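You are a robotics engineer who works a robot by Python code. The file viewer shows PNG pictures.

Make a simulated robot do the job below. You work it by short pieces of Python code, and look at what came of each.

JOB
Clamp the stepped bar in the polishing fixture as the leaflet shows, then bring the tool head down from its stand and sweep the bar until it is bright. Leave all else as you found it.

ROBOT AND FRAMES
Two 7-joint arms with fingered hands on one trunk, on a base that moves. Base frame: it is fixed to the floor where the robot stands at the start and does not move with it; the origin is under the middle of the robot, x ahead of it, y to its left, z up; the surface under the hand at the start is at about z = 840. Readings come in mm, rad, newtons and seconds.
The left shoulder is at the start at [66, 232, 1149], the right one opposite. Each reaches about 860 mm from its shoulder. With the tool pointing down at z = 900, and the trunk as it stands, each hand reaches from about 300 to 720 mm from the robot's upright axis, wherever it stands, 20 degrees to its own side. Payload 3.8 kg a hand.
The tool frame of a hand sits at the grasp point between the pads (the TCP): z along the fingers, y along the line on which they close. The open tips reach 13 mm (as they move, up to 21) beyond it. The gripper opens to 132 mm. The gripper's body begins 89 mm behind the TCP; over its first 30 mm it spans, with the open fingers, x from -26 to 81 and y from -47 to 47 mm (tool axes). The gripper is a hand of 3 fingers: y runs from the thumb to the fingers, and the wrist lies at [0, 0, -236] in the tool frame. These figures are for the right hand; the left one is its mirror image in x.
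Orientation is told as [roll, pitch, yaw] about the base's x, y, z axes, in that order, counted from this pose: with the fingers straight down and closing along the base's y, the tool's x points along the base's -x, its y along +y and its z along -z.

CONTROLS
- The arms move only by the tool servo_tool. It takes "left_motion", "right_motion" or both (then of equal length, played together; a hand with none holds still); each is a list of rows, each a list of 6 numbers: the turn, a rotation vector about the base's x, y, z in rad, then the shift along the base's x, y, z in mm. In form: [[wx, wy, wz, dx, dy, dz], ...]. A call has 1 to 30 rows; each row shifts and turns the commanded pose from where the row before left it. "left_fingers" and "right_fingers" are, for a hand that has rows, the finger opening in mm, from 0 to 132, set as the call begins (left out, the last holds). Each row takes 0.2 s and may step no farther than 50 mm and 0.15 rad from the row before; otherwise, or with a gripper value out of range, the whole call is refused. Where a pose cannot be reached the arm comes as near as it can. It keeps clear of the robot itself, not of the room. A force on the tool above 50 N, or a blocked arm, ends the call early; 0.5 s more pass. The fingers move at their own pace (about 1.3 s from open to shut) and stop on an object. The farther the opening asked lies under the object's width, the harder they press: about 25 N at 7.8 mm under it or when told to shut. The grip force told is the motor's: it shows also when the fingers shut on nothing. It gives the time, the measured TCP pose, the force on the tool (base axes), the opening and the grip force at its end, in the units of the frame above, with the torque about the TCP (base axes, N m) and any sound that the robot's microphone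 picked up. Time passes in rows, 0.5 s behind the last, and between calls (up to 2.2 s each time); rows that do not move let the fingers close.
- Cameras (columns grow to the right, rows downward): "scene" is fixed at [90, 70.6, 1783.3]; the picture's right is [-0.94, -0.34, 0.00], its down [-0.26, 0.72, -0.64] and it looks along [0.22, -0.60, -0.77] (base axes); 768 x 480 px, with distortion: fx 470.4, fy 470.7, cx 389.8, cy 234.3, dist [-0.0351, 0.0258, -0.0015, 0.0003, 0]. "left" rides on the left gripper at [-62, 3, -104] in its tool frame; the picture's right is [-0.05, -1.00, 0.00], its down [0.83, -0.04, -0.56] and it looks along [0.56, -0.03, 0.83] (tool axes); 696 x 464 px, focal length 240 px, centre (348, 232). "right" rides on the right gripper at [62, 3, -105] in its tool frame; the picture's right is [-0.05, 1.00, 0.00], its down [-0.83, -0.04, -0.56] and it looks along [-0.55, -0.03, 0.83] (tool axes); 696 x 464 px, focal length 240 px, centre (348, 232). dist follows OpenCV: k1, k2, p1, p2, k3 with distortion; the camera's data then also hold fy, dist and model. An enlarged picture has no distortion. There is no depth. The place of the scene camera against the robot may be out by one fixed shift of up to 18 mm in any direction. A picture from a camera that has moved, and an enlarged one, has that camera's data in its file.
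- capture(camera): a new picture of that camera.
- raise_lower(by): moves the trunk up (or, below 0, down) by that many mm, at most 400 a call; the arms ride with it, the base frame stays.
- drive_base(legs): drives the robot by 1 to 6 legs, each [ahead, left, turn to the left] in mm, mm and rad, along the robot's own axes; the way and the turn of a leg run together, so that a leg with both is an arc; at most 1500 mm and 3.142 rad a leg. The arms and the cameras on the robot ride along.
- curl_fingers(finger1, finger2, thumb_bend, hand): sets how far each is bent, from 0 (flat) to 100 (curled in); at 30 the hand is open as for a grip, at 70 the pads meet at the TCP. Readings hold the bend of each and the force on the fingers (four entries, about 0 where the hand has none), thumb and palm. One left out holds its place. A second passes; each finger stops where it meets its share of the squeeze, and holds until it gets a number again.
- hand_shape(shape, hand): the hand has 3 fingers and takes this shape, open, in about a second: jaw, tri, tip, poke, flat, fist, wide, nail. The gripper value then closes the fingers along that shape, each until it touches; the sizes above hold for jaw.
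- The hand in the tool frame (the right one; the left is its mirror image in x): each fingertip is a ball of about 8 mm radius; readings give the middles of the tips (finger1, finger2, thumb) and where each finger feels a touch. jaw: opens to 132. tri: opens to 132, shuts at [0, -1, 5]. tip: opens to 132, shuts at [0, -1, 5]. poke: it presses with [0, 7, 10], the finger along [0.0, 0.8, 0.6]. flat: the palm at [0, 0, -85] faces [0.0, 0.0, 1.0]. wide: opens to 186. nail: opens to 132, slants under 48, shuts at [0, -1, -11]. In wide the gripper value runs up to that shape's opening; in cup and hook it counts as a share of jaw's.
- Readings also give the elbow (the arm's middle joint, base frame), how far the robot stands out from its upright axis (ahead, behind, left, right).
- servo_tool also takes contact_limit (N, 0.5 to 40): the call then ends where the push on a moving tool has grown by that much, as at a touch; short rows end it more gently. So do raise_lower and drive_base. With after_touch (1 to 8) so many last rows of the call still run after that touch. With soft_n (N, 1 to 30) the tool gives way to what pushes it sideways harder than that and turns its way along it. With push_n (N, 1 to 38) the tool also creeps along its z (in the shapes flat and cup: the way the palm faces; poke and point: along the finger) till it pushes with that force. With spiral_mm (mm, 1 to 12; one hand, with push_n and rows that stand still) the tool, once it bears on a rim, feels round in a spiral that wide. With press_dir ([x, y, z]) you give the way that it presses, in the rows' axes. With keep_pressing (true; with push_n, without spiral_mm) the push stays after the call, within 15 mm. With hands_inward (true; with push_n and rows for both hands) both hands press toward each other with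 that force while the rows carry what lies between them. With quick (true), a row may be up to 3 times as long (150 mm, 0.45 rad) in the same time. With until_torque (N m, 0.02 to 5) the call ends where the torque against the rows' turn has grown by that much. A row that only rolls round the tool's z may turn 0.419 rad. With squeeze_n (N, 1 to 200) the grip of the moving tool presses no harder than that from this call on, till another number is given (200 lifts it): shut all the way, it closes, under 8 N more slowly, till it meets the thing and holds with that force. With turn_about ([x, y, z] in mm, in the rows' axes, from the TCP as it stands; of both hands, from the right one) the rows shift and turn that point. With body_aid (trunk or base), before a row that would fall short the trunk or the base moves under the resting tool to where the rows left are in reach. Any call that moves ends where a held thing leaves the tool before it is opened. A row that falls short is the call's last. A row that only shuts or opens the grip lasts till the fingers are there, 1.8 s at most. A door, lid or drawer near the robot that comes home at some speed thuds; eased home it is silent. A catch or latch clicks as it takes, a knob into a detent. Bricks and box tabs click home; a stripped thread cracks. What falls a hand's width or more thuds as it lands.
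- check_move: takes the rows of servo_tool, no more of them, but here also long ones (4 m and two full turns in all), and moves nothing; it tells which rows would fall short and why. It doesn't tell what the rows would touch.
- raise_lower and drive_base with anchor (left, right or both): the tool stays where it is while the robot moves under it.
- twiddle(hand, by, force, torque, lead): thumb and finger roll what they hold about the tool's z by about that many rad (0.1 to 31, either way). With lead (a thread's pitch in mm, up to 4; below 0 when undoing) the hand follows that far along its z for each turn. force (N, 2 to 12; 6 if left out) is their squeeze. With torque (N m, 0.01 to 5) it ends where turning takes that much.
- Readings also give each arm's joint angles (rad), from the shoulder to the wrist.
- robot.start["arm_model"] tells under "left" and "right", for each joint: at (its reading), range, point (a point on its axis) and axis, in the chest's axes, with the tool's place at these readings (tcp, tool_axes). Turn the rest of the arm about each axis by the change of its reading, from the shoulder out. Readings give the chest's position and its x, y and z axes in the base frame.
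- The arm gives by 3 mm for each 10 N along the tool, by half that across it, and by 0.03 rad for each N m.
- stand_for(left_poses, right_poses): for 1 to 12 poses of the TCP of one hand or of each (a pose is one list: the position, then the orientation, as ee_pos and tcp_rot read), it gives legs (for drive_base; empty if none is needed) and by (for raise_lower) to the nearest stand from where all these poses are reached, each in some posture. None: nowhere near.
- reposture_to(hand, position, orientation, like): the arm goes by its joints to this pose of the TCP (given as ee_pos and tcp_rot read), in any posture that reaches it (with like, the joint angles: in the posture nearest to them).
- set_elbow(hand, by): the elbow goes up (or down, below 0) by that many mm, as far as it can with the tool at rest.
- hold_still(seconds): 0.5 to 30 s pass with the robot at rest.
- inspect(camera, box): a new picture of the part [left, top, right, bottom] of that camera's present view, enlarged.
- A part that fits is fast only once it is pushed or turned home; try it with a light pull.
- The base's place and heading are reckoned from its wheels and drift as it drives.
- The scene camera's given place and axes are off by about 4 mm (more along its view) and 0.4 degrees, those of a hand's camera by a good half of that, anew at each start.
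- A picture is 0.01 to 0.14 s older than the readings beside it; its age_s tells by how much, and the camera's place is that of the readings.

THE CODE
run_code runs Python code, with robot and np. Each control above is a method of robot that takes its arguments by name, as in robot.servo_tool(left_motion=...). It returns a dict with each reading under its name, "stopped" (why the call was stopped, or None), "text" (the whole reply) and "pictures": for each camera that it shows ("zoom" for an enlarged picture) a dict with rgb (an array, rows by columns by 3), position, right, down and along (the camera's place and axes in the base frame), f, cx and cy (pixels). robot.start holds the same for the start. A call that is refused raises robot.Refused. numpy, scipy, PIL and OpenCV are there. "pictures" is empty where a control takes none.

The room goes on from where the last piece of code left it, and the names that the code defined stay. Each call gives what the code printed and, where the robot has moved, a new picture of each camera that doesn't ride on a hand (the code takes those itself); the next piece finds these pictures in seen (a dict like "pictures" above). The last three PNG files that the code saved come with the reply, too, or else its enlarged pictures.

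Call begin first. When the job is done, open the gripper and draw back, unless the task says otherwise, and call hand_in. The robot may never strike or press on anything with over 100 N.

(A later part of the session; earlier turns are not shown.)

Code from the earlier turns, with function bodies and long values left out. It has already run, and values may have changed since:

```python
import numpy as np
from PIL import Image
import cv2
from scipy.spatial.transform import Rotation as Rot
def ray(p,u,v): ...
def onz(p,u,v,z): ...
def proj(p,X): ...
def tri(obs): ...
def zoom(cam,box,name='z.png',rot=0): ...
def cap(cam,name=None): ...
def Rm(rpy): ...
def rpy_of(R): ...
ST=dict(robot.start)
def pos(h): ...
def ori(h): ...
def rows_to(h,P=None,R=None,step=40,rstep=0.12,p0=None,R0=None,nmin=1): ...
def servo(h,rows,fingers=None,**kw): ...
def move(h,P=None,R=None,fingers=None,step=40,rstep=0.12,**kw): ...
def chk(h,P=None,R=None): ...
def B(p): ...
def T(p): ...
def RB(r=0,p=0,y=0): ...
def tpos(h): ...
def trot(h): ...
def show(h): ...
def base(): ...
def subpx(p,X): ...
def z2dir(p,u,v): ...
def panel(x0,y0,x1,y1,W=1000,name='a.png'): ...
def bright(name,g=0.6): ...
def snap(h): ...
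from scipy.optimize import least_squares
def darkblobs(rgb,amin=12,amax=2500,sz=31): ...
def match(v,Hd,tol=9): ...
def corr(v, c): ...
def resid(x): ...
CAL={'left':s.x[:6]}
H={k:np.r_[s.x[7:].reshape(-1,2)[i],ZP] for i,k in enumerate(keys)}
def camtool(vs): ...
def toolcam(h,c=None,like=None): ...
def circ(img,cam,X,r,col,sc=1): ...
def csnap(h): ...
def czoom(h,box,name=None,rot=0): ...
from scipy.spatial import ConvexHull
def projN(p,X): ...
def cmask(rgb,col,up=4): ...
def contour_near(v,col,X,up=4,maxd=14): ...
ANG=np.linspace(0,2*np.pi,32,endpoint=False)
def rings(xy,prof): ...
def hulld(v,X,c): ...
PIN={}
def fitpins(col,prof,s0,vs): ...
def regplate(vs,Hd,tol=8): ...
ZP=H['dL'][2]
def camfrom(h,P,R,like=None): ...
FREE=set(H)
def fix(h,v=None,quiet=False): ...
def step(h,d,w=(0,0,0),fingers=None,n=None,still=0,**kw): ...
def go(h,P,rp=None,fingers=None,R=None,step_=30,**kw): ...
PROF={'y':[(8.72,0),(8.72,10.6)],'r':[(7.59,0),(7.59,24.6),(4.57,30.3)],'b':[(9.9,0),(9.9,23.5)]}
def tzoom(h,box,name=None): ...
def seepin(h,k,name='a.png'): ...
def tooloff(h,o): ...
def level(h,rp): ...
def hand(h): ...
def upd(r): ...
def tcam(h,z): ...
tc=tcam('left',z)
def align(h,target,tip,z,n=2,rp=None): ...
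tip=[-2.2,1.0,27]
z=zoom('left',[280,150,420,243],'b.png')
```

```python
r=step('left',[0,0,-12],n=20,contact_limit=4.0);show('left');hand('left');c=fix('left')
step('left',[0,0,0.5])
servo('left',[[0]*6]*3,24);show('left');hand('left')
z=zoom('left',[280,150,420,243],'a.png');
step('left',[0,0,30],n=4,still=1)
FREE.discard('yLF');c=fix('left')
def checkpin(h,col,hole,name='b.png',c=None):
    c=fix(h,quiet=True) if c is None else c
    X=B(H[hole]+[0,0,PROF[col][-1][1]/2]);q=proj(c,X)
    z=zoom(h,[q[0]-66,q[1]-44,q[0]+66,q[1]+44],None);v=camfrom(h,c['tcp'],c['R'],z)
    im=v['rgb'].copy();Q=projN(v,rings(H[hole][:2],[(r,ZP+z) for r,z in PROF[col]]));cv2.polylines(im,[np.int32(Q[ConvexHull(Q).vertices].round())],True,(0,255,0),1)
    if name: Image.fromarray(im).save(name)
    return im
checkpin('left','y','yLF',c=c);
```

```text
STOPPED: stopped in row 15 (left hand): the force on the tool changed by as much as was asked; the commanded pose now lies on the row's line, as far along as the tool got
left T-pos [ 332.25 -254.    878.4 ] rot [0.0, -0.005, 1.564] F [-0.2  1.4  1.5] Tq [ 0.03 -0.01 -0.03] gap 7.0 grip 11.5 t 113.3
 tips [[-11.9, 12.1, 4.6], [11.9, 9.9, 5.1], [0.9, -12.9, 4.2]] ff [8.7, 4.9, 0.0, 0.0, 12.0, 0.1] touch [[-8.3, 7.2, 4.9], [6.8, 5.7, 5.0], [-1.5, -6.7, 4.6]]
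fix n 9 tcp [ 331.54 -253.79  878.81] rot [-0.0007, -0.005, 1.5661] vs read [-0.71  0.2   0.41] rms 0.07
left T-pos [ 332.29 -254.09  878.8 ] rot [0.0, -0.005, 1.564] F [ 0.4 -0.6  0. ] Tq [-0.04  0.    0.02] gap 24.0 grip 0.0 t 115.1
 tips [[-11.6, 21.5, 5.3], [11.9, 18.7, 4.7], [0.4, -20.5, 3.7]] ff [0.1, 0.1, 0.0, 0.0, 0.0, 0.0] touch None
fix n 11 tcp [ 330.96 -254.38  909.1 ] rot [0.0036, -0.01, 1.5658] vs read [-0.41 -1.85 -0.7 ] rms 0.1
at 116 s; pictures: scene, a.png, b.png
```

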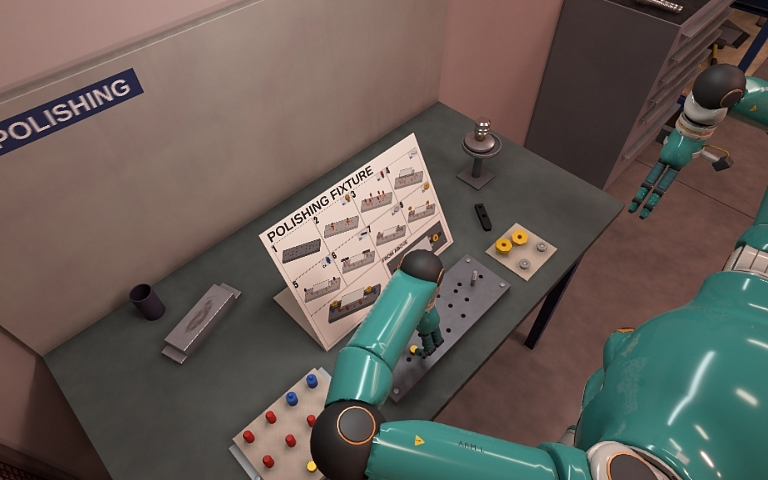

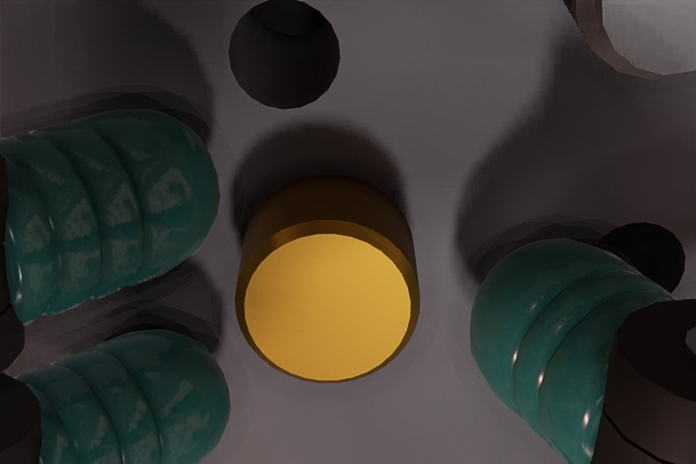

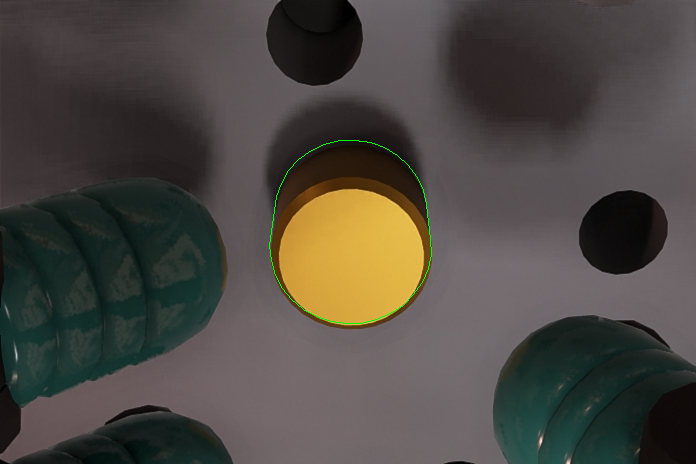

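```python
from scipy.optimize import minimize
CAL['left']=CAL['left'].copy();CAL['left'][2]-=2.3
ZP=865.2
for k in H: H[k][2]=ZP
ZT=864.8
PROF['y']=[(9,0),(9,11.2),(7.9,12.4)]
# rings of a held pin: (radius, height over the shoulder, visibility)
EDG={'y':[(7.9,12.4,'all'),(9,11.2,'all'),(9,0,'near'),(4.7,-14,'near')],
     'r':[(4.6,30.3,'all'),(7.6,24.6,'near'),(7.6,0,'near'),(4.7,-14,'near')],
     'b':[(9.9,23.5,'all'),(9.9,0,'near'),(4.7,-14,'near')]}
def tealmask(rgb):
    a=cv2.GaussianBlur(rgb,(0,0),1.5).astype(float)+1
    m=(a[...,1]/a[...,0]>1.18)&(a[...,1]/a[...,2]>0.85)
    return cv2.dilate(m.astype(np.uint8),np.ones((9,9),np.uint8))>0
A2=np.linspace(0,2*np.pi,72,endpoint=False)
def pinpts(tc,col,x,zs):
    # x: xy at shoulder, tilts; zs: tool z of the shoulder
    ax=np.array([x[2],x[3],1.]);ax/=np.linalg.norm(ax);e1=np.cross([0,1,0],ax);e1/=np.linalg.norm(e1);e2=np.cross(ax,e1)
    o=np.array([x[0],x[1],zs]);out=[];up=[]
    for r,hh,vis in EDG[col]:
        n=np.outer(np.cos(A2),e1)+np.outer(np.sin(A2),e2);X=o-ax*hh+r*n;Q=projN(tc,X)
        N=projN(tc,X+n*0.1)-Q;tg=np.roll(Q,-1,0)-np.roll(Q,1,0);N2=np.c_[tg[:,1],-tg[:,0]];N2/=np.linalg.norm(N2,axis=1)[:,None]
        ok=np.ones(len(Q),bool)
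        if vis=='near': ok=((tc['position']-X)*n).sum(1)>0
        if up and r<8 and hh<0:
            e=ConvexHull(np.vstack(up)).equations;ok&=(Q@e[:,:2].T+e[:,2]).max(1)>3
        up.append(Q);out.append((Q,N2,ok))
    return out,o+ax*16
def inhand(h,col,zs,x0=(0,2),name='a.png',box=None):
    c0=toolcam(h);q=proj(c0,[0,2,zs-2]);box=[q[0]-66,q[1]-44,q[0]+66,q[1]+44]
    z=zoom(h,box,None);tc=tcam(h,z);rgb=z['rgb'];tm=tealmask(rgb)
    lg=np.log(rgb.astype(np.float32)+12)
    best=np.r_[x0,0,0]
    for sg in (4,2,1.2):
        g=cv2.GaussianBlur(lg,(0,0),sg);gx=cv2.Sobel(g,cv2.CV_32F,1,0)*sg/8;gy=cv2.Sobel(g,cv2.CV_32F,0,1)*sg/8
        def sc(x):
            o,_=pinpts(tc,col,x,zs);tot=0
            for j,(Q,N,ok) in enumerate(o):
                Qf=Q.astype(np.float32)[None]
                a=cv2.remap(gx,Qf[...,0],Qf[...,1],cv2.INTER_LINEAR)[0];b=cv2.remap(gy,Qf[...,0],Qf[...,1],cv2.INTER_LINEAR)[0]
                v=np.linalg.norm(a*N[:,:1]+b*N[:,1:],axis=1)
                qi=np.clip(Q.round().astype(int),0,[695,463]);k=ok&~tm[qi[:,1],qi[:,0]]
                tot+=np.sqrt(v[k]).sum()*(1.5 if j==len(o)-1 else 1)
            return -tot+((x[2]**2+x[3]**2)/0.1**2)*1.0
        starts=[best] if sg<4 else [best+[a,b,0,0] for a in(-1.2,0,1.2) for b in(-1.2,0,1.2)]
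        res=[minimize(sc,s0,method='Nelder-Mead',options=dict(initial_simplex=np.vstack([s0,s0+np.diag([.5,.5,.025,.025])*sg/3]),xatol=0.003,fatol=0.01,maxfev=250)) for s0 in starts]
        best=min(res,key=lambda r:r.fun).x
    o,tip=pinpts(tc,col,best,zs);im=((rgb/255.)**0.65*255).astype(np.uint8)
    for Q,N,ok in o:
        for a in Q[ok]: cv2.circle(im,tuple(np.int32(a.round())),1,(0,255,0),-1)
    if name: Image.fromarray(im).save(name)
    print('inhand',best.round(3).tolist(),'tip',tip)
    return tip,best
def pickY(k,yaw=np.pi/2):
    h='left'
    if tpos(h)[2]<940: step(h,[0,0,950-tpos(h)[2]])
    off=T(RB(0,0,yaw)@np.array([0,1.8,0]))[:2]
    go(h,[*(PIN[k]-off),950],(0,0,yaw),fingers=26)
    go(h,[*(PIN[k]-off),895],(0,0,yaw))
    xy=seepin(h,k,None)
    d=np.r_[xy,0]-tooloff(h,[0,1.8,0])-tpos(h);d[2]=883-tpos(h)[2]
    step(h,d,still=1)
    r=step(h,[0,0,-9],n=14,contact_limit=2.0);show(h)
    step(h,[0,0,0.6],still=1)
    tip,b=inhand(h,'y',14.2,name='a.png')
    d=T(ori(h)@np.r_[b[0]-0,b[1]-1.8,0]);d[2]=0;print('centre',d)
    if np.linalg.norm(d)>0.4: step(h,d,still=1)
    servo(h,[[0]*6]*3,0,squeeze_n=12);upd(robot.hold_still(seconds=1.5));show(h);hand(h)
    step(h,[0,0,24],n=8,still=1);show(h)
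    step(h,[0,0,48],still=1);hand(h)
    return inhand(h,'y',14.2,name='b.png')
tip,b=pickY('y2')
```

```text
pin y2 [309.98  -9.71] vs map [1.25 0.57] res 2.33
STOPPED: stopped in row 12 (left hand): the force on the tool changed by as much as was asked; the commanded pose now lies on the row's line, as far along as the tool got
left T-pos [309.22  -7.46 879.6 ] rot [-0.004, -0.001, 1.572] F [0.  0.9 0.2] Tq [ 0.03 -0.04  0.  ] gap 26.2 grip 0.0 t 124.2
inhand [0.372, 1.582, 0.005, -0.011] tip [ 0.46  1.4  30.2 ]
centre [ 0.22 -0.37  0.  ]
left T-pos [311.89  -9.77 879.1 ] rot [-0.004, -0.001, 1.572] F [-1.1  0.   0.2] Tq [-0.01 -0.03 -0.01] gap 10.2 grip 12.1 t 128.4
 tips [[-11.6, 10.2, 5.0], [11.6, 12.9, 4.2], [-0.3, -12.9, 3.1]] ff [4.7, 5.3, 0.0, 0.1, 9.2, 0.1] touch [[-6.7, 6.4, 4.6], [7.3, 8.6, 4.0], [0.9, -7.0, 3.8]]
left T-pos [311.72  -7.44 902.7 ] rot [-0.004, -0.001, 1.574] F [-0.3  0.5 -0.5] Tq [ 0.03 -0.01  0.02] gap 10.2 grip 11.8 t 130.3
 tips [[-11.6, 10.2, 5.0], [11.6, 12.9, 4.2], [-0.3, -12.9, 3.1]] ff [4.7, 5.6, 0.1, 0.0, 9.3, 0.0] touch [[-7.6, 7.4, 4.9], [7.4, 9.6, 5.1], [0.8, -7.0, 3.3]]
inhand [1.032, 1.45, -0.006, -0.018] tip [ 0.93  1.16 30.2 ]
at 131 s; pictures: scene, a.png, b.png
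```

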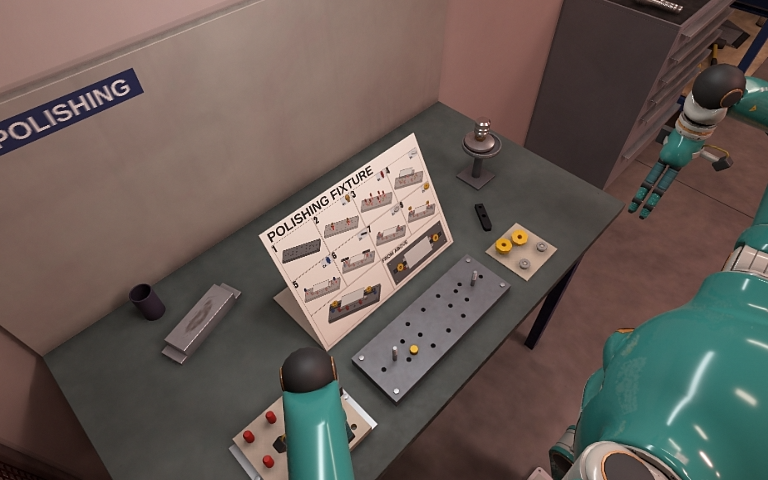

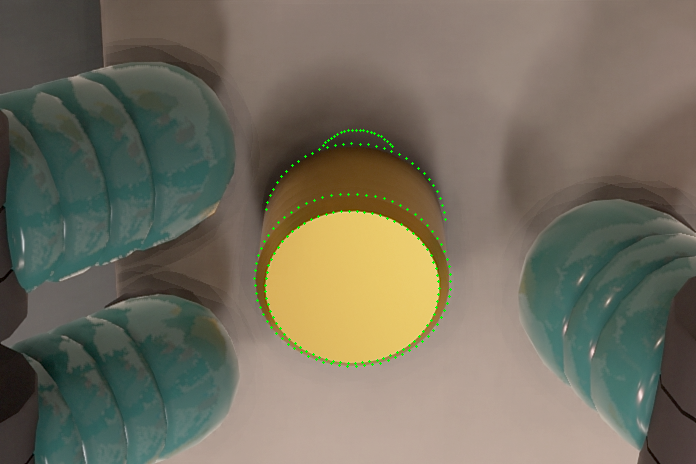

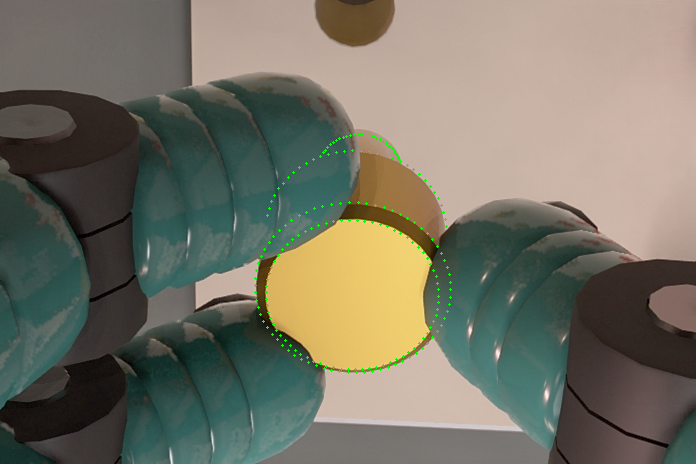

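```python
for col in EDG: EDG[col][-1]=(4.7,-15,'near')
def insert(h,col,hole,tip,yaw=np.pi/2,opening=24,zhi=955,name='c.png'):
    rp=(0,0,yaw);tip=np.array(tip);off=T(RB(*rp)@tip)
    tgt=H[hole]
    if tpos(h)[2]<zhi-8: step(h,[0,0,zhi-tpos(h)[2]])
    go(h,[*(tgt[:2]-off[:2]),zhi],rp)
    z0=ZP+tip[2]
    align(h,tgt,tip,z0+22,n=1,rp=rp)
    align(h,tgt,tip,z0+3,n=2)
    ok=False;last=np.zeros(2)
    for o in [(0,0),(0,0.9),(0,-0.9),(0.9,0),(-0.9,0),(0,1.8),(0,-1.8),(1.2,1.2),(-1.2,1.2),(1.2,-1.2),(-1.2,-1.2)]:
        o=np.array(o,float)
        if o.any():
            step(h,[0,0,2.0]);step(h,[*(o-last),0],still=1);last=o
        zc=T(fix(h,quiet=True)['tcp'])[2]
        r=step(h,[0,0,(z0-8)-zc],n=16,contact_limit=3.0)
        zc=T(fix(h,quiet=True)['tcp'])[2];print(' try',o,'depth',round(z0-zc,1));show(h)
        if z0-zc>4: ok=True;break
    if not ok: print('NOT IN');return False
    r=step(h,[0,0,-13],n=18,contact_limit=4.5);show(h);c=fix(h);dep=z0-T(c['tcp'])[2];print('depth',dep)
    if dep<13.5: print('NOT HOME');return False
    release(h,col,hole,opening,name)
    return True
def release(h,col,hole,opening=24,name='c.png'):
    step(h,[0,0,0.5])
    servo(h,[[0]*6]*3,opening);hand(h)
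    step(h,[0,0,34],n=5,still=1)
    FREE.discard(hole);checkpin(h,col,hole,name)
tip[0]-=0.1
insert('left','y','yLB',tip,opening=21)
```

```text
fix n 10 tcp [ 362.08 -252.85  955.61] rot [-0.0032, 0.0006, 1.5663] vs read [ 0.98 -0.46 -0.49] rms 0.27
 align [  1.4    0.94 -38.21]
 align [  1.54  -0.22 -17.75]
fix n 11 tcp [ 364.06 -252.49  898.05] rot [0.0018, 0.007, 1.5765] vs read [-1.21  0.67 -0.85] rms 0.7
 align [-0.53  0.8   0.35]
 try [0. 0.] depth 6.7
left T-pos [ 363.86 -249.74  888.7 ] rot [0.003, -0.001, 1.574] F [-0.6  0.2 -1. ] Tq [0.01 0.   0.03] gap 9.4 grip 12.3 t 139.4
STOPPED: stopped in row 18 (left hand): the force on the tool changed by as much as was asked; the commanded pose now lies on the row's line, as far along as the tool got
left T-pos [ 366.78 -251.39  879.7 ] rot [0.003, -0.001, 1.574] F [-0.  -0.2  0.6] Tq [-0.    0.03  0.03] gap 9.3 grip 12.3 t 143.6
fix n 10 tcp [ 364.74 -251.25  879.71] rot [0.0024, 0.0018, 1.5723] vs read [-2.05  0.14  0.01] rms 0.18
depth 15.684728129872724
 tips [[-12.2, 18.1, 6.0], [12.1, 18.4, 5.0], [-0.1, -18.9, 3.0]] ff [0.0, 0.2, 0.0, 0.1, 0.0, 0.0] touch None
at 147 s; pictures: scene, c.png
```

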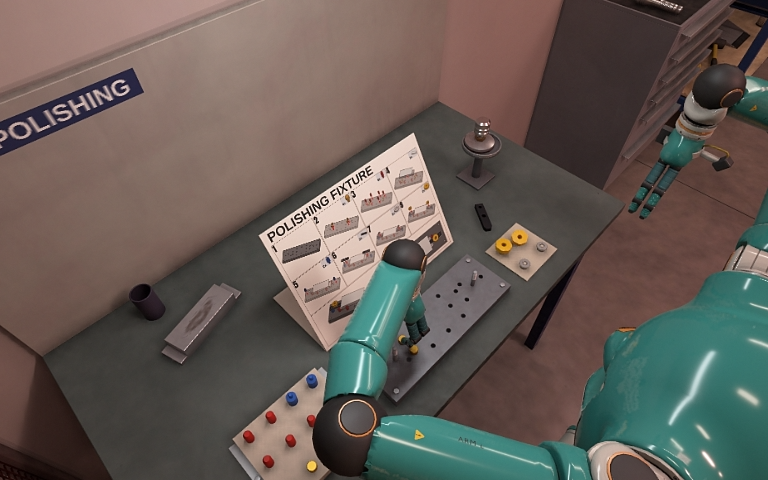

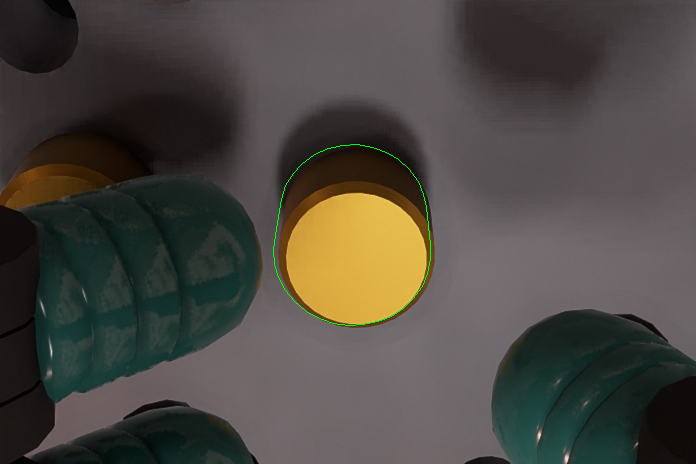

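```python
tip,b=pickY('y1')
if ST['left_grasp_force']>6 and abs(b[2])<0.07 and abs(b[3])<0.07: print(insert('left','y','yRF',tip,opening=22))
```

```text
pin y1 [309.7   41.55] vs map [0.77 1.49] res 0.77
STOPPED: stopped in row 9 (left hand): the force on the tool changed by as much as was asked; the commanded pose now lies on the row's line, as far along as the tool got
left T-pos [310.94  39.2  878.4 ] rot [0.004, 0.001, 1.573] F [-0.3  0.2  0.1] Tq [-0.    0.01  0.02] gap 25.8 grip 0.0 t 154.0
inhand [-0.986, 0.432, 0.016, -0.007] tip [-0.74  0.31 30.2 ]
centre [1.37 0.99 0.  ]
left T-pos [313.08  40.04 879.5 ] rot [0.004, 0.001, 1.573] F [-0.  -0.2  0.3] Tq [ 0.   -0.01  0.02] gap 7.6 grip 8.6 t 158.3
 tips [[-12.2, 12.2, 5.7], [11.9, 10.9, 4.6], [-0.9, -12.5, 3.9]] ff [5.2, 3.0, 0.0, 0.0, 8.0, 0.0] touch [[-6.6, 7.8, 6.1], [7.0, 6.8, 5.4], [-0.2, -6.8, 3.6]]
left T-pos [312.98  40.76 903.1 ] rot [0.004, 0.001, 1.573] F [ 1.  -0.1 -0.5] Tq [-0.02  0.01  0.02] gap 7.5 grip 8.5 t 160.4
 tips [[-12.2, 12.2, 5.7], [11.9, 10.9, 4.6], [-0.9, -12.5, 3.9]] ff [5.0, 3.3, 0.0, 0.0, 7.7, 0.1] touch [[-7.3, 7.8, 5.8], [7.3, 7.0, 5.7], [-0.3, -6.7, 5.9]]
inhand [-0.327, 1.223, 0.019, -0.016] tip [-0.03  0.96 30.2 ]
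fix n 7 tcp [ 330.9  -429.29  956.35] rot [-0.0001, 0.0066, 1.5716] vs read [ 0.41 -0.7  -0.05] rms 0.11
 align [  0.08   0.24 -38.96]
 align [  0.08  -0.37 -19.27]
fix n 4 tcp [ 330.06 -429.78  897.47] rot [-0.0017, -0.0078, 1.5725] vs read [-0.42 -0.96 -0.13] rms 0.1
 align [0.87 0.49 0.93]
STOPPED: stopped in row 8 (left hand): the force on the tool changed by as much as was asked; the commanded pose now lies on the row's line, as far along as the tool got
 try [0. 0.] depth 0.1
left T-pos [ 330.09 -427.45  896.4 ] rot [-0.002, -0.009, 1.574] F [-0.4  0.5 -0.3] Tq [0.   0.   0.04] gap 7.8 grip 10.6 t 169.4
STOPPED: stopped in row 7 (left hand): the force on the tool changed by as much as was asked; the commanded pose now lies on the row's line, as far along as the tool got
 try [0.  0.9] depth -0.4
left T-pos [ 330.1  -427.23  896.  ] rot [-0.002, -0.009, 1.574] F [ 0.7 -0.8  0.7] Tq [ 0.03 -0.03 -0.01] gap 7.3 grip 11.7 t 172.6
STOPPED: stopped in row 8 (left hand): the force on the tool changed by as much as was asked; the commanded pose now lies on the row's line, as far along as the tool got
 try [ 0.  -0.9] depth -0.3
left T-pos [ 330.93 -429.59  896.6 ] rot [-0.002, -0.009, 1.574] F [-0.1 -0.   0.5] Tq [ 0.02  0.02 -0.03] gap 7.8 grip 10.8 t 175.8
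STOPPED: stopped in row 7 (left hand): the force on the tool changed by as much as was asked; the commanded pose now lies on the row's line, as far along as the tool got
 try [0.9 0. ] depth -0.2
left T-pos [ 332.43 -428.05  894.8 ] rot [-0.002, -0.009, 1.574] F [0.7 0.1 0.6] Tq [ 0.02  0.03 -0.04] gap 8.5 grip 11.9 t 179.0
 try [-0.9  0. ] depth 6.9
left T-pos [ 329.8 -427.8  889. ] rot [-0.002, -0.009, 1.574] F [-0.5 -0.4 -0.5] Tq [ 0.    0.02 -0.02] gap 8.5 grip 12.3 t 183.3
STOPPED: stopped in row 16 (left hand): the force on the tool changed by as much as was asked; the commanded pose now lies on the row's line, as far along as the tool got
left T-pos [ 330.38 -426.88  880.2 ] rot [0.0, -0.009, 1.574] F [-0.2 -0.1  1. ] Tq [0. 0. 0.] gap 8.4 grip 11.1 t 187.0
fix n 3 tcp [ 331.27 -429.13  879.7 ] rot [0.0004, -0.0089, 1.5733] vs read [ 0.89 -2.24 -0.5 ] rms 0.05
depth 15.695177793606945
 tips [[-12.5, 18.9, 6.5], [11.7, 18.7, 4.7], [0.4, -20.0, 4.2]] ff [0.1, 0.1, 0.1, 0.1, 0.0, 0.0] touch None
True
at 190 s; pictures: scene, a.png, b.png, c.png
```

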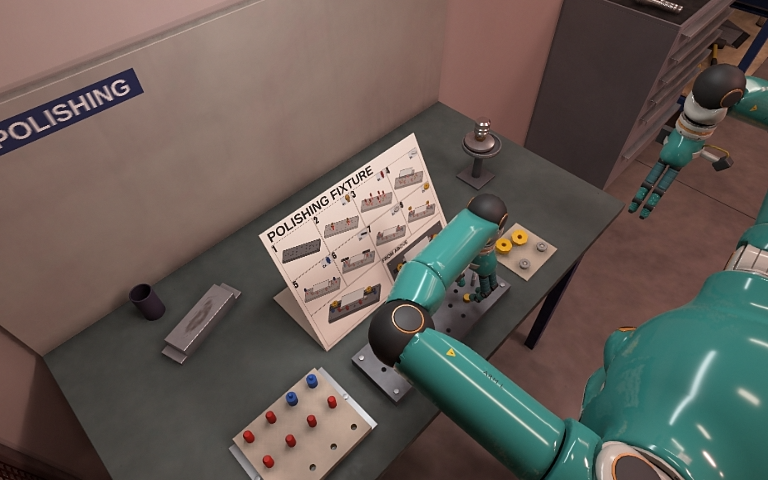

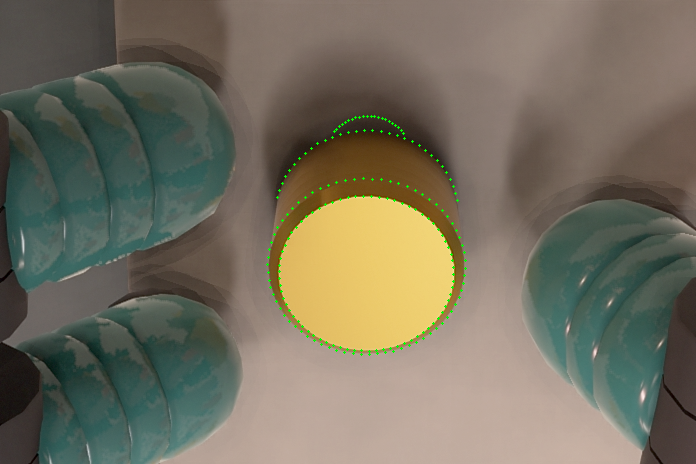

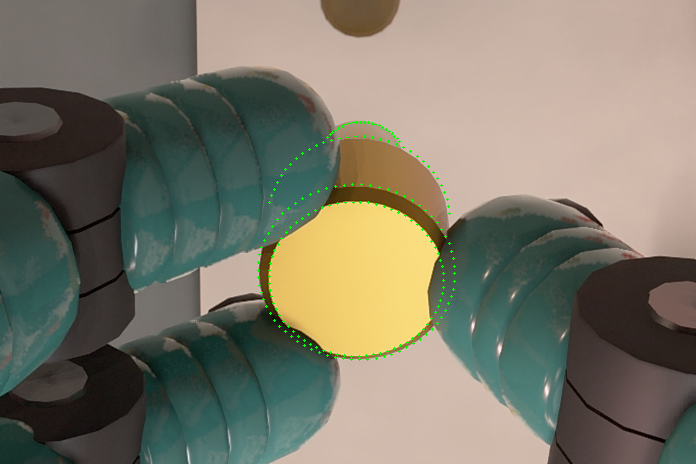

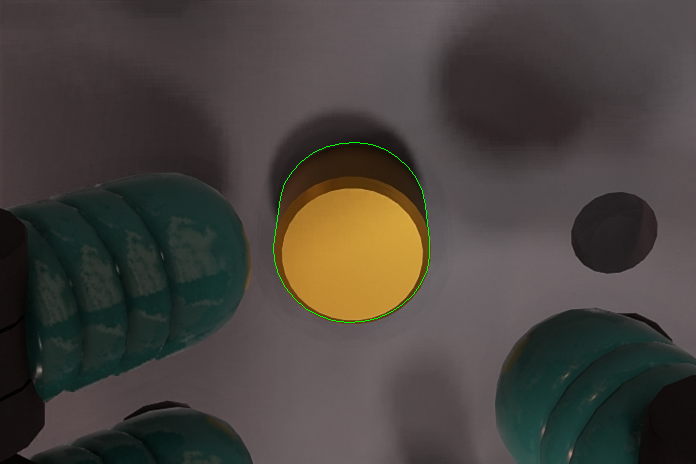

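```python
def err(h,tgt,tip):
    c=fix(h,quiet=True);P=T(c['tcp']);t=P+T(c['R']@np.array(tip,float))
    return np.array(tgt[:2])-t[:2],t[2],c
def fine(h,tgt,tip,ztip,tol=0.25,n=4):
    for i in range(n):
        e,zt,c=err(h,tgt,tip)
        if np.linalg.norm(e)<tol and abs(zt-ztip)<1.0: break
        step(h,[*(e*(1 if i==0 else 0.8)),ztip-zt],still=1)
    else: e,zt,c=err(h,tgt,tip)
    return e,zt
def insert(h,col,hole,tip,yaw=np.pi/2,opening=24,zhi=955,name='c.png'):
    rp=(0,0,yaw);tip=np.array(tip);off=T(RB(*rp)@tip)
    tgt=H[hole]
    if tpos(h)[2]<zhi-8: step(h,[0,0,zhi-tpos(h)[2]])
    go(h,[*(tgt[:2]-off[:2]),zhi],rp)
    z0=ZP+tip[2]
    align(h,tgt,tip,z0+20,n=1,rp=rp)
    fine(h,tgt,tip,ZP+6,n=1)
    ok=False
    for o in [(0,0),(0,0.8),(0,-0.8),(-0.8,0),(0.8,0),(0,1.6),(0,-1.6),(1.1,1.1),(-1.1,1.1),(1.1,-1.1),(-1.1,-1.1)]:
        o=np.array(o,float)
        if o.any(): step(h,[0,0,2.5])
        e0,zt=fine(h,tgt[:2]+o,tip,ZP+2.5)
        r=step(h,[0,0,(ZP-8)-zt],n=16,contact_limit=3.0)
        e,zt,c=err(h,tgt,tip);print(' try',o,'err before',e0,'after',e,'depth',round(ZP-zt,1))
        if ZP-zt>4: ok=True;break
    if not ok: print('NOT IN');return False
    r=step(h,[0,0,-13],n=18,contact_limit=4.5);show(h);e,zt,c=err(h,tgt,tip);dep=ZP-zt;print('depth',dep,e)
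    if dep<13.5: print('NOT HOME');return False
    release(h,col,hole,opening,name)
    return True
tip,b=pickY('y0')
if ST['left_grasp_force']>6 and abs(b[2])<0.07 and abs(b[3])<0.07: print(insert('left','y','yRB',tip,opening=21))
```

```text
pin y0 [310.47  89.79] vs map [ 1.41 -0.56] res 2.22
STOPPED: stopped in row 12 (left hand): the force on the tool changed by as much as was asked; the commanded pose now lies on the row's line, as far along as the tool got
left T-pos [311.41  89.89 879.8 ] rot [0.002, -0.001, 1.574] F [-1.   0.5  0.5] Tq [ 0.01 -0.03  0.02] gap 26.4 grip 0.0 t 199.8
inhand [-0.717, 1.753, 0.003, -0.011] tip [-0.66  1.58 30.2 ]
centre [0.04 0.72 0.  ]
left T-pos [311.07  91.39 879.3 ] rot [0.002, -0.001, 1.573] F [ 0.5 -0.6  0. ] Tq [-0.    0.01 -0.03] gap 8.7 grip 11.0 t 204.0
 tips [[-11.7, 12.1, 3.6], [11.1, 13.0, 6.1], [0.4, -11.6, 4.3]] ff [4.2, 6.2, 0.0, 0.1, 9.4, 0.1] touch [[-7.5, 7.5, 5.3], [6.6, 10.1, 5.1], [1.0, -6.3, 3.8]]
left T-pos [312.45  91.24 905.1 ] rot [0.001, -0.001, 1.573] F [ 0.5 -0.1 -0.7] Tq [-0.    0.01  0.  ] gap 8.7 grip 10.3 t 206.1
 tips [[-11.7, 12.1, 3.6], [11.1, 13.0, 6.1], [0.4, -11.6, 4.3]] ff [4.4, 6.1, 0.0, 0.0, 9.5, 0.0] touch [[-6.9, 8.1, 5.2], [7.0, 10.7, 5.2], [0.9, -6.1, 3.7]]
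inhand [0.208, 1.989, -0.045, -0.033] tip [-0.5   1.46 30.18]
fix n 4 tcp [ 364.34 -430.93  955.2 ] rot [-0.0004, 0.0037, 1.5663] vs read [ 1.3  -1.55  0.3 ] rms 0.11
 align [ -0.77   1.16 -39.82]
 try [0. 0.] err before [ 0.09 -0.21] after [-0.15 -0.08] depth 8.3
STOPPED: stopped in row 14 (left hand): the force on the tool changed by as much as was asked; the commanded pose now lies on the row's line, as far along as the tool got
left T-pos [ 362.34 -429.04  879.8 ] rot [0.002, -0.005, 1.575] F [1.6 1.9 1. ] Tq [-0.01 -0.04 -0.01] gap 9.5 grip 12.2 t 221.0
depth 15.252781100778748 [-0.2  -0.35]
 tips [[-11.6, 17.1, 3.5], [11.1, 16.8, 5.2], [-0.1, -18.1, 4.4]] ff [0.1, 0.1, 0.1, 0.1, 0.1, 0.0] touch None
True
at 224 s; pictures: scene, a.png, b.png, c.png
```

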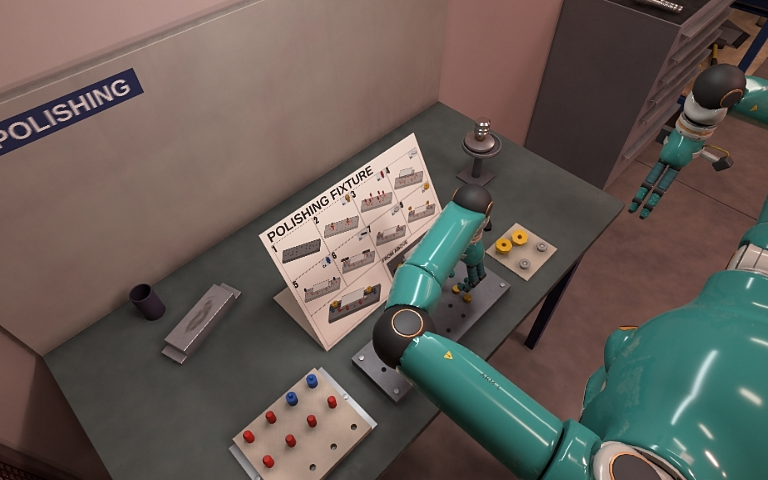

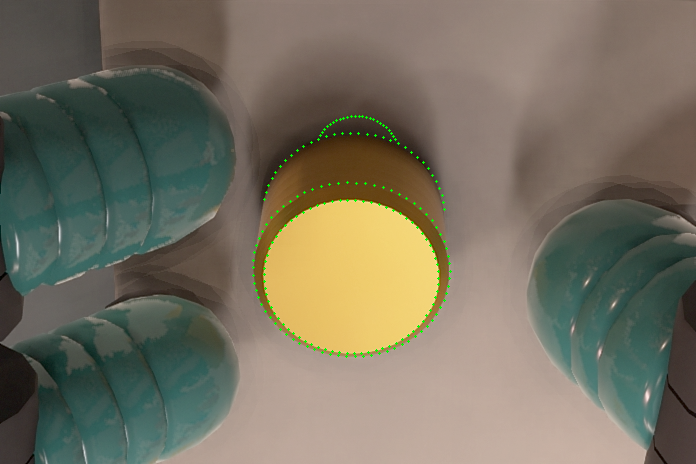

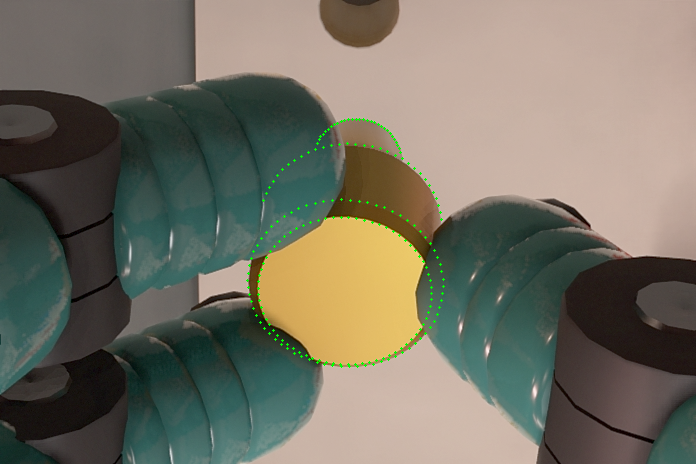

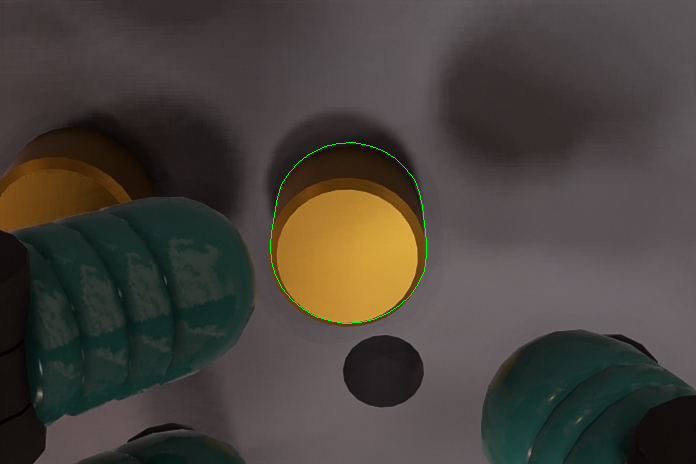

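```python
def pickP(k,yaw=np.pi/2,rise=10.5,yc=2.5,op=25,sq=12):
    h='left';col=k[0]
    if tpos(h)[2]<940: step(h,[0,0,960-tpos(h)[2]])
    off=T(RB(0,0,yaw)@np.array([0,yc,0]))[:2]
    go(h,[*(PIN[k]+[0.8,0.4]-off),960],(0,0,yaw),fingers=op)
    go(h,[*(PIN[k]+[0.8,0.4]-off),920],(0,0,yaw))
    xy=seepin(h,k,None)
    d=np.r_[xy,0]-tooloff(h,[0,yc,0])-tpos(h);d[2]=0
    step(h,d)
    step(h,[0,0,884-tpos(h)[2]],n=4,still=1,contact_limit=4)
    r=step(h,[0,0,-9],n=14,contact_limit=2.0);show(h)
    step(h,[0,0,0.6+rise],n=3,still=1)
    zs=14.2+rise
    for i in range(3):
        tip,b=inhand(h,col,zs,x0=(0,yc),name='a.png')
        d=T(ori(h)@np.r_[b[0]-b[2]*20-0,b[1]-b[3]*20-yc,0]);d[2]=0;print('centre',d)
        if np.linalg.norm(d)<0.45: break
        step(h,d,still=1)
    return zs
def grabP(col,zs,sq=12,yc=2.5):
    h='left'
    servo(h,[[0]*6]*3,0,squeeze_n=sq);upd(robot.hold_still(seconds=1.5));show(h);hand(h)
    step(h,[0,0,24],n=8,still=1)
    step(h,[0,0,52],still=1);show(h);hand(h)
    return inhand(h,col,zs,x0=(0,yc),name='b.png')
zs=pickP('r3')
```

```text
pin r3 [368.85 -61.31] vs map [-0.02 -0.63] res 1.12
STOPPED: stopped in row 13 (left hand): the force on the tool changed by as much as was asked; the commanded pose now lies on the row's line, as far along as the tool got
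left T-pos [371.69 -58.09 878.3 ] rot [0.001, -0.0, 1.575] F [0.5 0.8 0.4] Tq [-0.01 -0.02 -0.01] gap 26.1 grip 0.1 t 234.3
inhand [1.593, 4.118, 0.062, 0.003] tip [ 2.58  4.16 40.67]
centre [-1.56 -0.36  0.  ]
inhand [1.505, 1.511, 0.064, -0.012] tip [ 2.53  1.32 40.67]
centre [ 0.75 -0.22  0.  ]
inhand [0.983, 2.135, 0.061, -0.008] tip [ 1.95  2.01 40.67]
centre [0.21 0.23 0.  ]
at 237 s; pictures: scene, a.png
```

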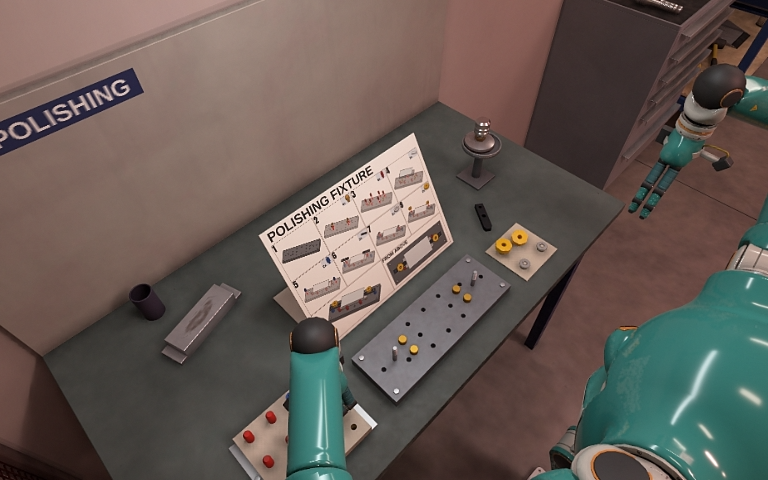

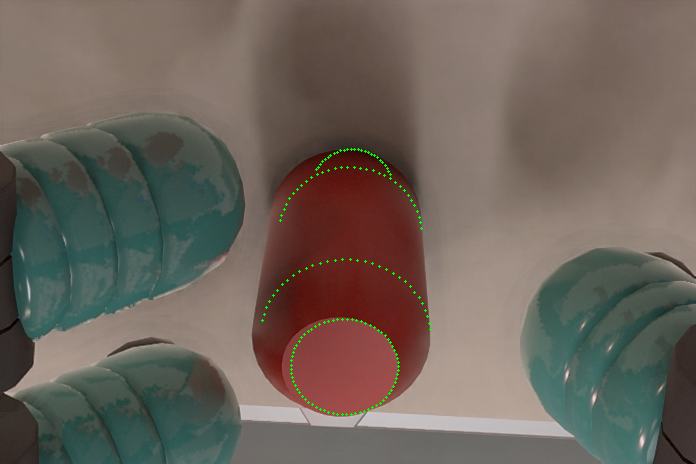

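```python
c0=toolcam('left');q=proj(c0,[0,2,zs-2]);z=zoom('left',[q[0]-66,q[1]-44,q[0]+66,q[1]+44],None);tc=tcam('left',z)
m=cmask(z['rgb'],'r',1);a=z['rgb'].astype(float)+1;m=((a[...,0]-a[...,1])/a[...,0]>0.45)
m=cv2.morphologyEx(m.astype(np.uint8),cv2.MORPH_OPEN,np.ones((3,3),np.uint8))
cs,_=cv2.findContours(m,cv2.RETR_EXTERNAL,cv2.CHAIN_APPROX_NONE);cc=max(cs,key=len)[:,0].astype(float)
def ringsT(xy,prof): return np.vstack([np.c_[xy[0]+r*np.cos(ANG),xy[1]+r*np.sin(ANG),np.full(32,z)] for r,z in prof])
top=np.array([[285,367],[342,317],[400,366],[343,416],[302,332],[383,332]],float)
def f(x):
    r1=hulld(tc,ringsT(x[:2],[(x[2],zs),(x[2],zs-x[3]),(x[4],zs-x[5])]),cc[::6])
    r2=hulld(tc,ringsT(x[:2],[(x[4],zs-x[5])]),top)
    return np.r_[r1+0.5,r2*3]
s=least_squares(f,[0,2.5,8,26,5,31],loss='soft_l1',diff_step=1e-4);print(s.x,np.median(abs(s.fun)))
```

```text
[-1.08  2.66  7.68 26.1   4.93 30.68] 0.7090601983656768
at 237 s; pictures: 356_zoom.png
```

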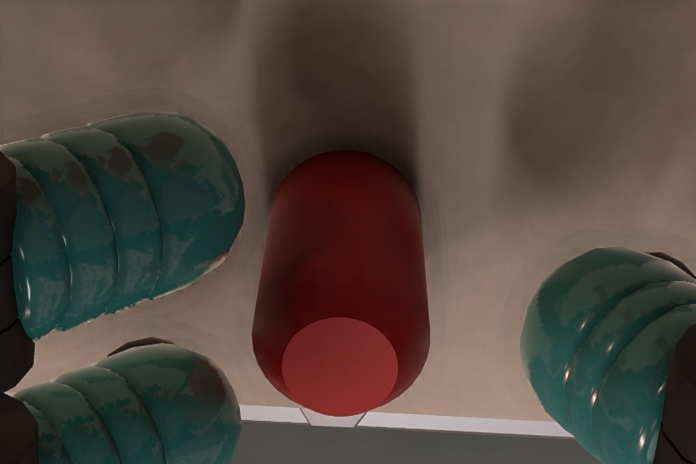

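```python
PROF['r']=[(7.7,0),(7.7,26.1),(4.93,30.7)]
EDG['r']=[(4.93,30.7,'all'),(7.7,26.1,'far'),(7.7,20,'sil'),(7.7,15,'sil'),(7.7,10,'sil'),(7.7,5,'sil'),(7.7,0,'near'),(4.7,-15,'near')]
STEM=[True]
def pinpts(tc,col,x,zs):
    ax=np.array([x[2],x[3],1.]);ax/=np.linalg.norm(ax);e1=np.cross([0,1,0],ax);e1/=np.linalg.norm(e1);e2=np.cross(ax,e1)
    o=np.array([x[0],x[1],zs]);out=[];up=[]
    for r,hh,vis in EDG[col]:
        if hh<0 and not STEM[0]: continue
        A=A2
        if vis=='sil':
            v=tc['position']-(o-ax*hh);a0=np.arctan2(v@e2,v@e1);da=np.arccos(r/np.hypot(v@e1,v@e2))
            A=np.r_[a0+da+np.array([-.16,-.08,0,.08,.16]),a0-da+np.array([-.16,-.08,0,.08,.16])]
        n=np.outer(np.cos(A),e1)+np.outer(np.sin(A),e2);X=o-ax*hh+r*n;Q=projN(tc,X)
        tg=projN(tc,X+0.1*np.cross(ax,n))-Q;N2=np.c_[tg[:,1],-tg[:,0]];N2/=np.linalg.norm(N2,axis=1)[:,None]
        ok=np.ones(len(Q),bool)
        if vis=='near': ok=((tc['position']-X)*n).sum(1)>0
        if vis=='far':
            ok=((tc['position']-X)*n).sum(1)<0
            e=ConvexHull(up[0]).equations;ok&=(Q@e[:,:2].T+e[:,2]).max(1)>3
        if vis=='hid':
            e=ConvexHull(np.vstack(up)).equations;ok&=(Q@e[:,:2].T+e[:,2]).max(1)>3
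        if hh<0:
            e=ConvexHull(np.vstack(up)).equations;ok&=(Q@e[:,:2].T+e[:,2]).max(1)>3
        up.append(Q);out.append((Q,N2,ok))
    return out,o+ax*16
def centre(col,zs,yc=2.5,hg=20):
    h='left';STEM[0]=False
    for i in range(4):
        tip,b=inhand(h,col,zs,x0=(0,yc),name='a.png')
        d=T(ori(h)@np.r_[b[0]-b[2]*hg-0,b[1]-b[3]*hg-yc,0]);d[2]=0
        if np.linalg.norm(d)<0.45: break
        step(h,d*0.85,still=1)
    STEM[0]=True
def pickP(k,yaw=np.pi/2,rise=10.5,yc=2.5,op=25):
    h='left';col=k[0]
    if tpos(h)[2]<950: step(h,[0,0,965-tpos(h)[2]])
    off=T(RB(0,0,yaw)@np.array([0,yc,0]))[:2]
    go(h,[*(PIN[k]+[0.8,0.4]-off),965],(0,0,yaw),fingers=op)
    go(h,[*(PIN[k]+[0.8,0.4]-off),925],(0,0,yaw))
    xy=seepin(h,k,None)
    d=np.r_[xy,0]-tooloff(h,[0,yc,0])-tpos(h);d[2]=0
    step(h,d)
    step(h,[0,0,884-tpos(h)[2]],n=4,still=1,contact_limit=4)
    r=step(h,[0,0,-9],n=14,contact_limit=2.0);show(h)
    step(h,[0,0,0.6+rise],n=3,still=1)
    zs=14.2+rise
    centre(col,zs,yc,rise+9.5)
    return zs
centre('r',zs)
tip,b=grabP('r',zs)
```

```text
inhand [-1.004, 2.643, 0.002, -0.004] tip [-0.97  2.57 40.7 ]
inhand [-0.454, 2.13, 0.002, -0.003] tip [-0.42  2.08 40.7 ]
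inhand [-0.32, 2.016, 0.002, -0.004] tip [-0.29  1.96 40.7 ]
inhand [0.495, 2.848, 0.004, 0.001] tip [ 0.56  2.86 40.7 ]
left T-pos [372.17 -59.41 888.2 ] rot [0.001, -0.0, 1.575] F [-0.7  0.6  0.2] Tq [ 0.03  0.03 -0.02] gap 7.3 grip 11.5 t 241.8
 tips [[-11.8, 10.0, 4.0], [13.0, 11.8, 5.3], [0.0, -11.3, 2.8]] ff [4.8, 4.9, 0.0, 0.0, 8.7, 0.0] touch [[-6.1, 6.8, 4.2], [6.4, 9.1, 4.9], [0.7, -4.9, 3.6]]
left T-pos [371.53 -59.69 966.  ] rot [0.001, -0.0, 1.575] F [ 0.2  0.4 -0.6] Tq [-0.01  0.01 -0.01] gap 7.4 grip 11.7 t 244.9
 tips [[-11.8, 10.0, 4.0], [13.0, 11.8, 5.3], [0.0, -11.3, 2.8]] ff [4.8, 5.0, 0.0, 0.0, 9.1, 0.1] touch [[-5.1, 6.8, 5.5], [7.2, 8.9, 4.6], [0.7, -3.5, 4.3]]
inhand [0.776, 2.294, -0.01, -0.033] tip [ 0.62  1.76 40.69]
at 245 s; pictures: scene, a.png, b.png
```

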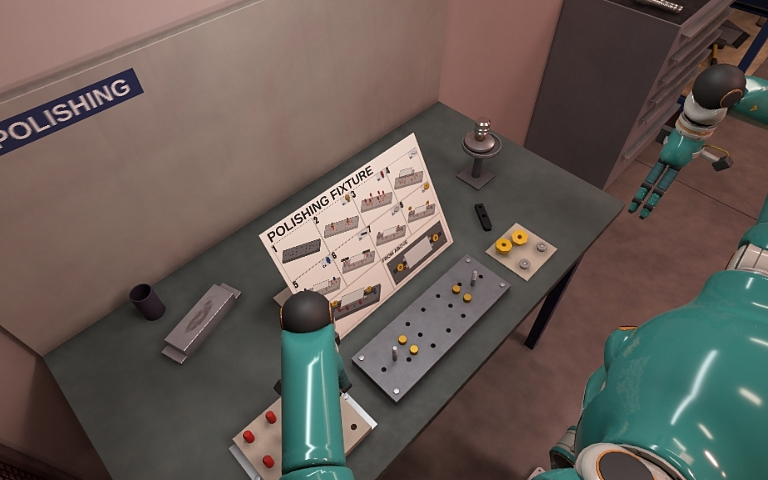

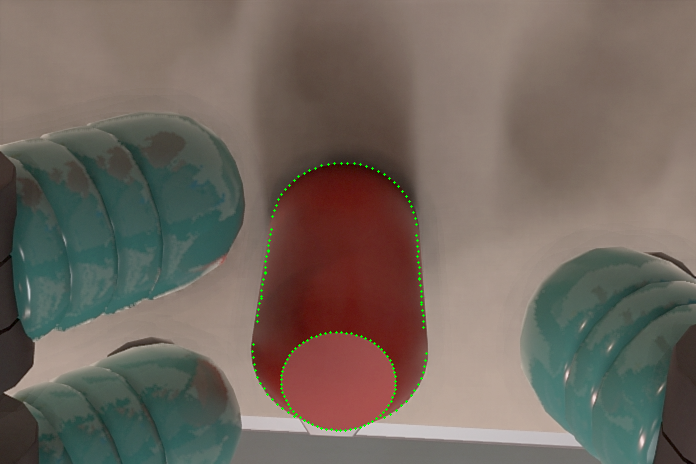

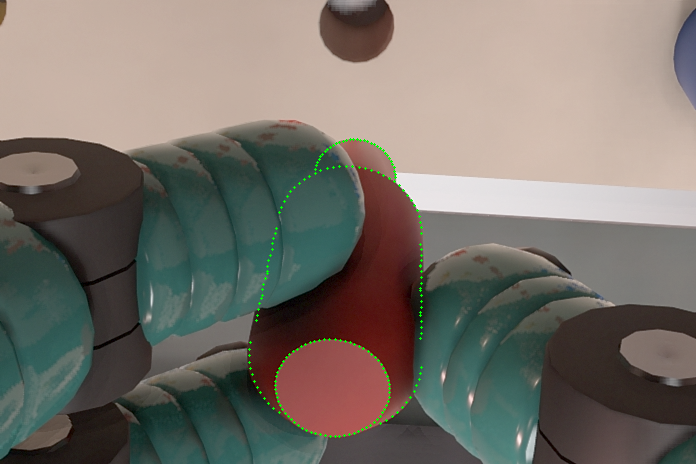

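```python
print(insert('left','r','rL',tip,yaw=1.36,opening=20,zhi=975))
```

```text
fix n 6 tcp [ 325.72 -233.32  975.41] rot [-0.0008, 0.0044, 1.3646] vs read [-0.18 -0.14 -0.59] rms 0.33
 align [  1.22   1.49 -49.52]
 try [0. 0.] err before [ 0.07 -0.2 ] after [-0.76  0.04] depth 7.4
STOPPED: stopped in row 16 (left hand): the force on the tool changed by as much as was asked; the commanded pose now lies on the row's line, as far along as the tool got
left T-pos [ 328.62 -231.41  889.9 ] rot [-0.006, -0.006, 1.353] F [-0.6 -0.1  0.9] Tq [-0.01 -0.   -0.01] gap 7.0 grip 10.7 t 256.6
depth 16.631319123238654 [-1.01  0.65]
 tips [[-12.0, 17.7, 4.7], [12.6, 17.2, 4.9], [0.3, -18.5, 3.3]] ff [0.0, 0.1, 0.0, 0.1, 0.0, 0.1] touch None
True
at 260 s; pictures: scene, c.png
```

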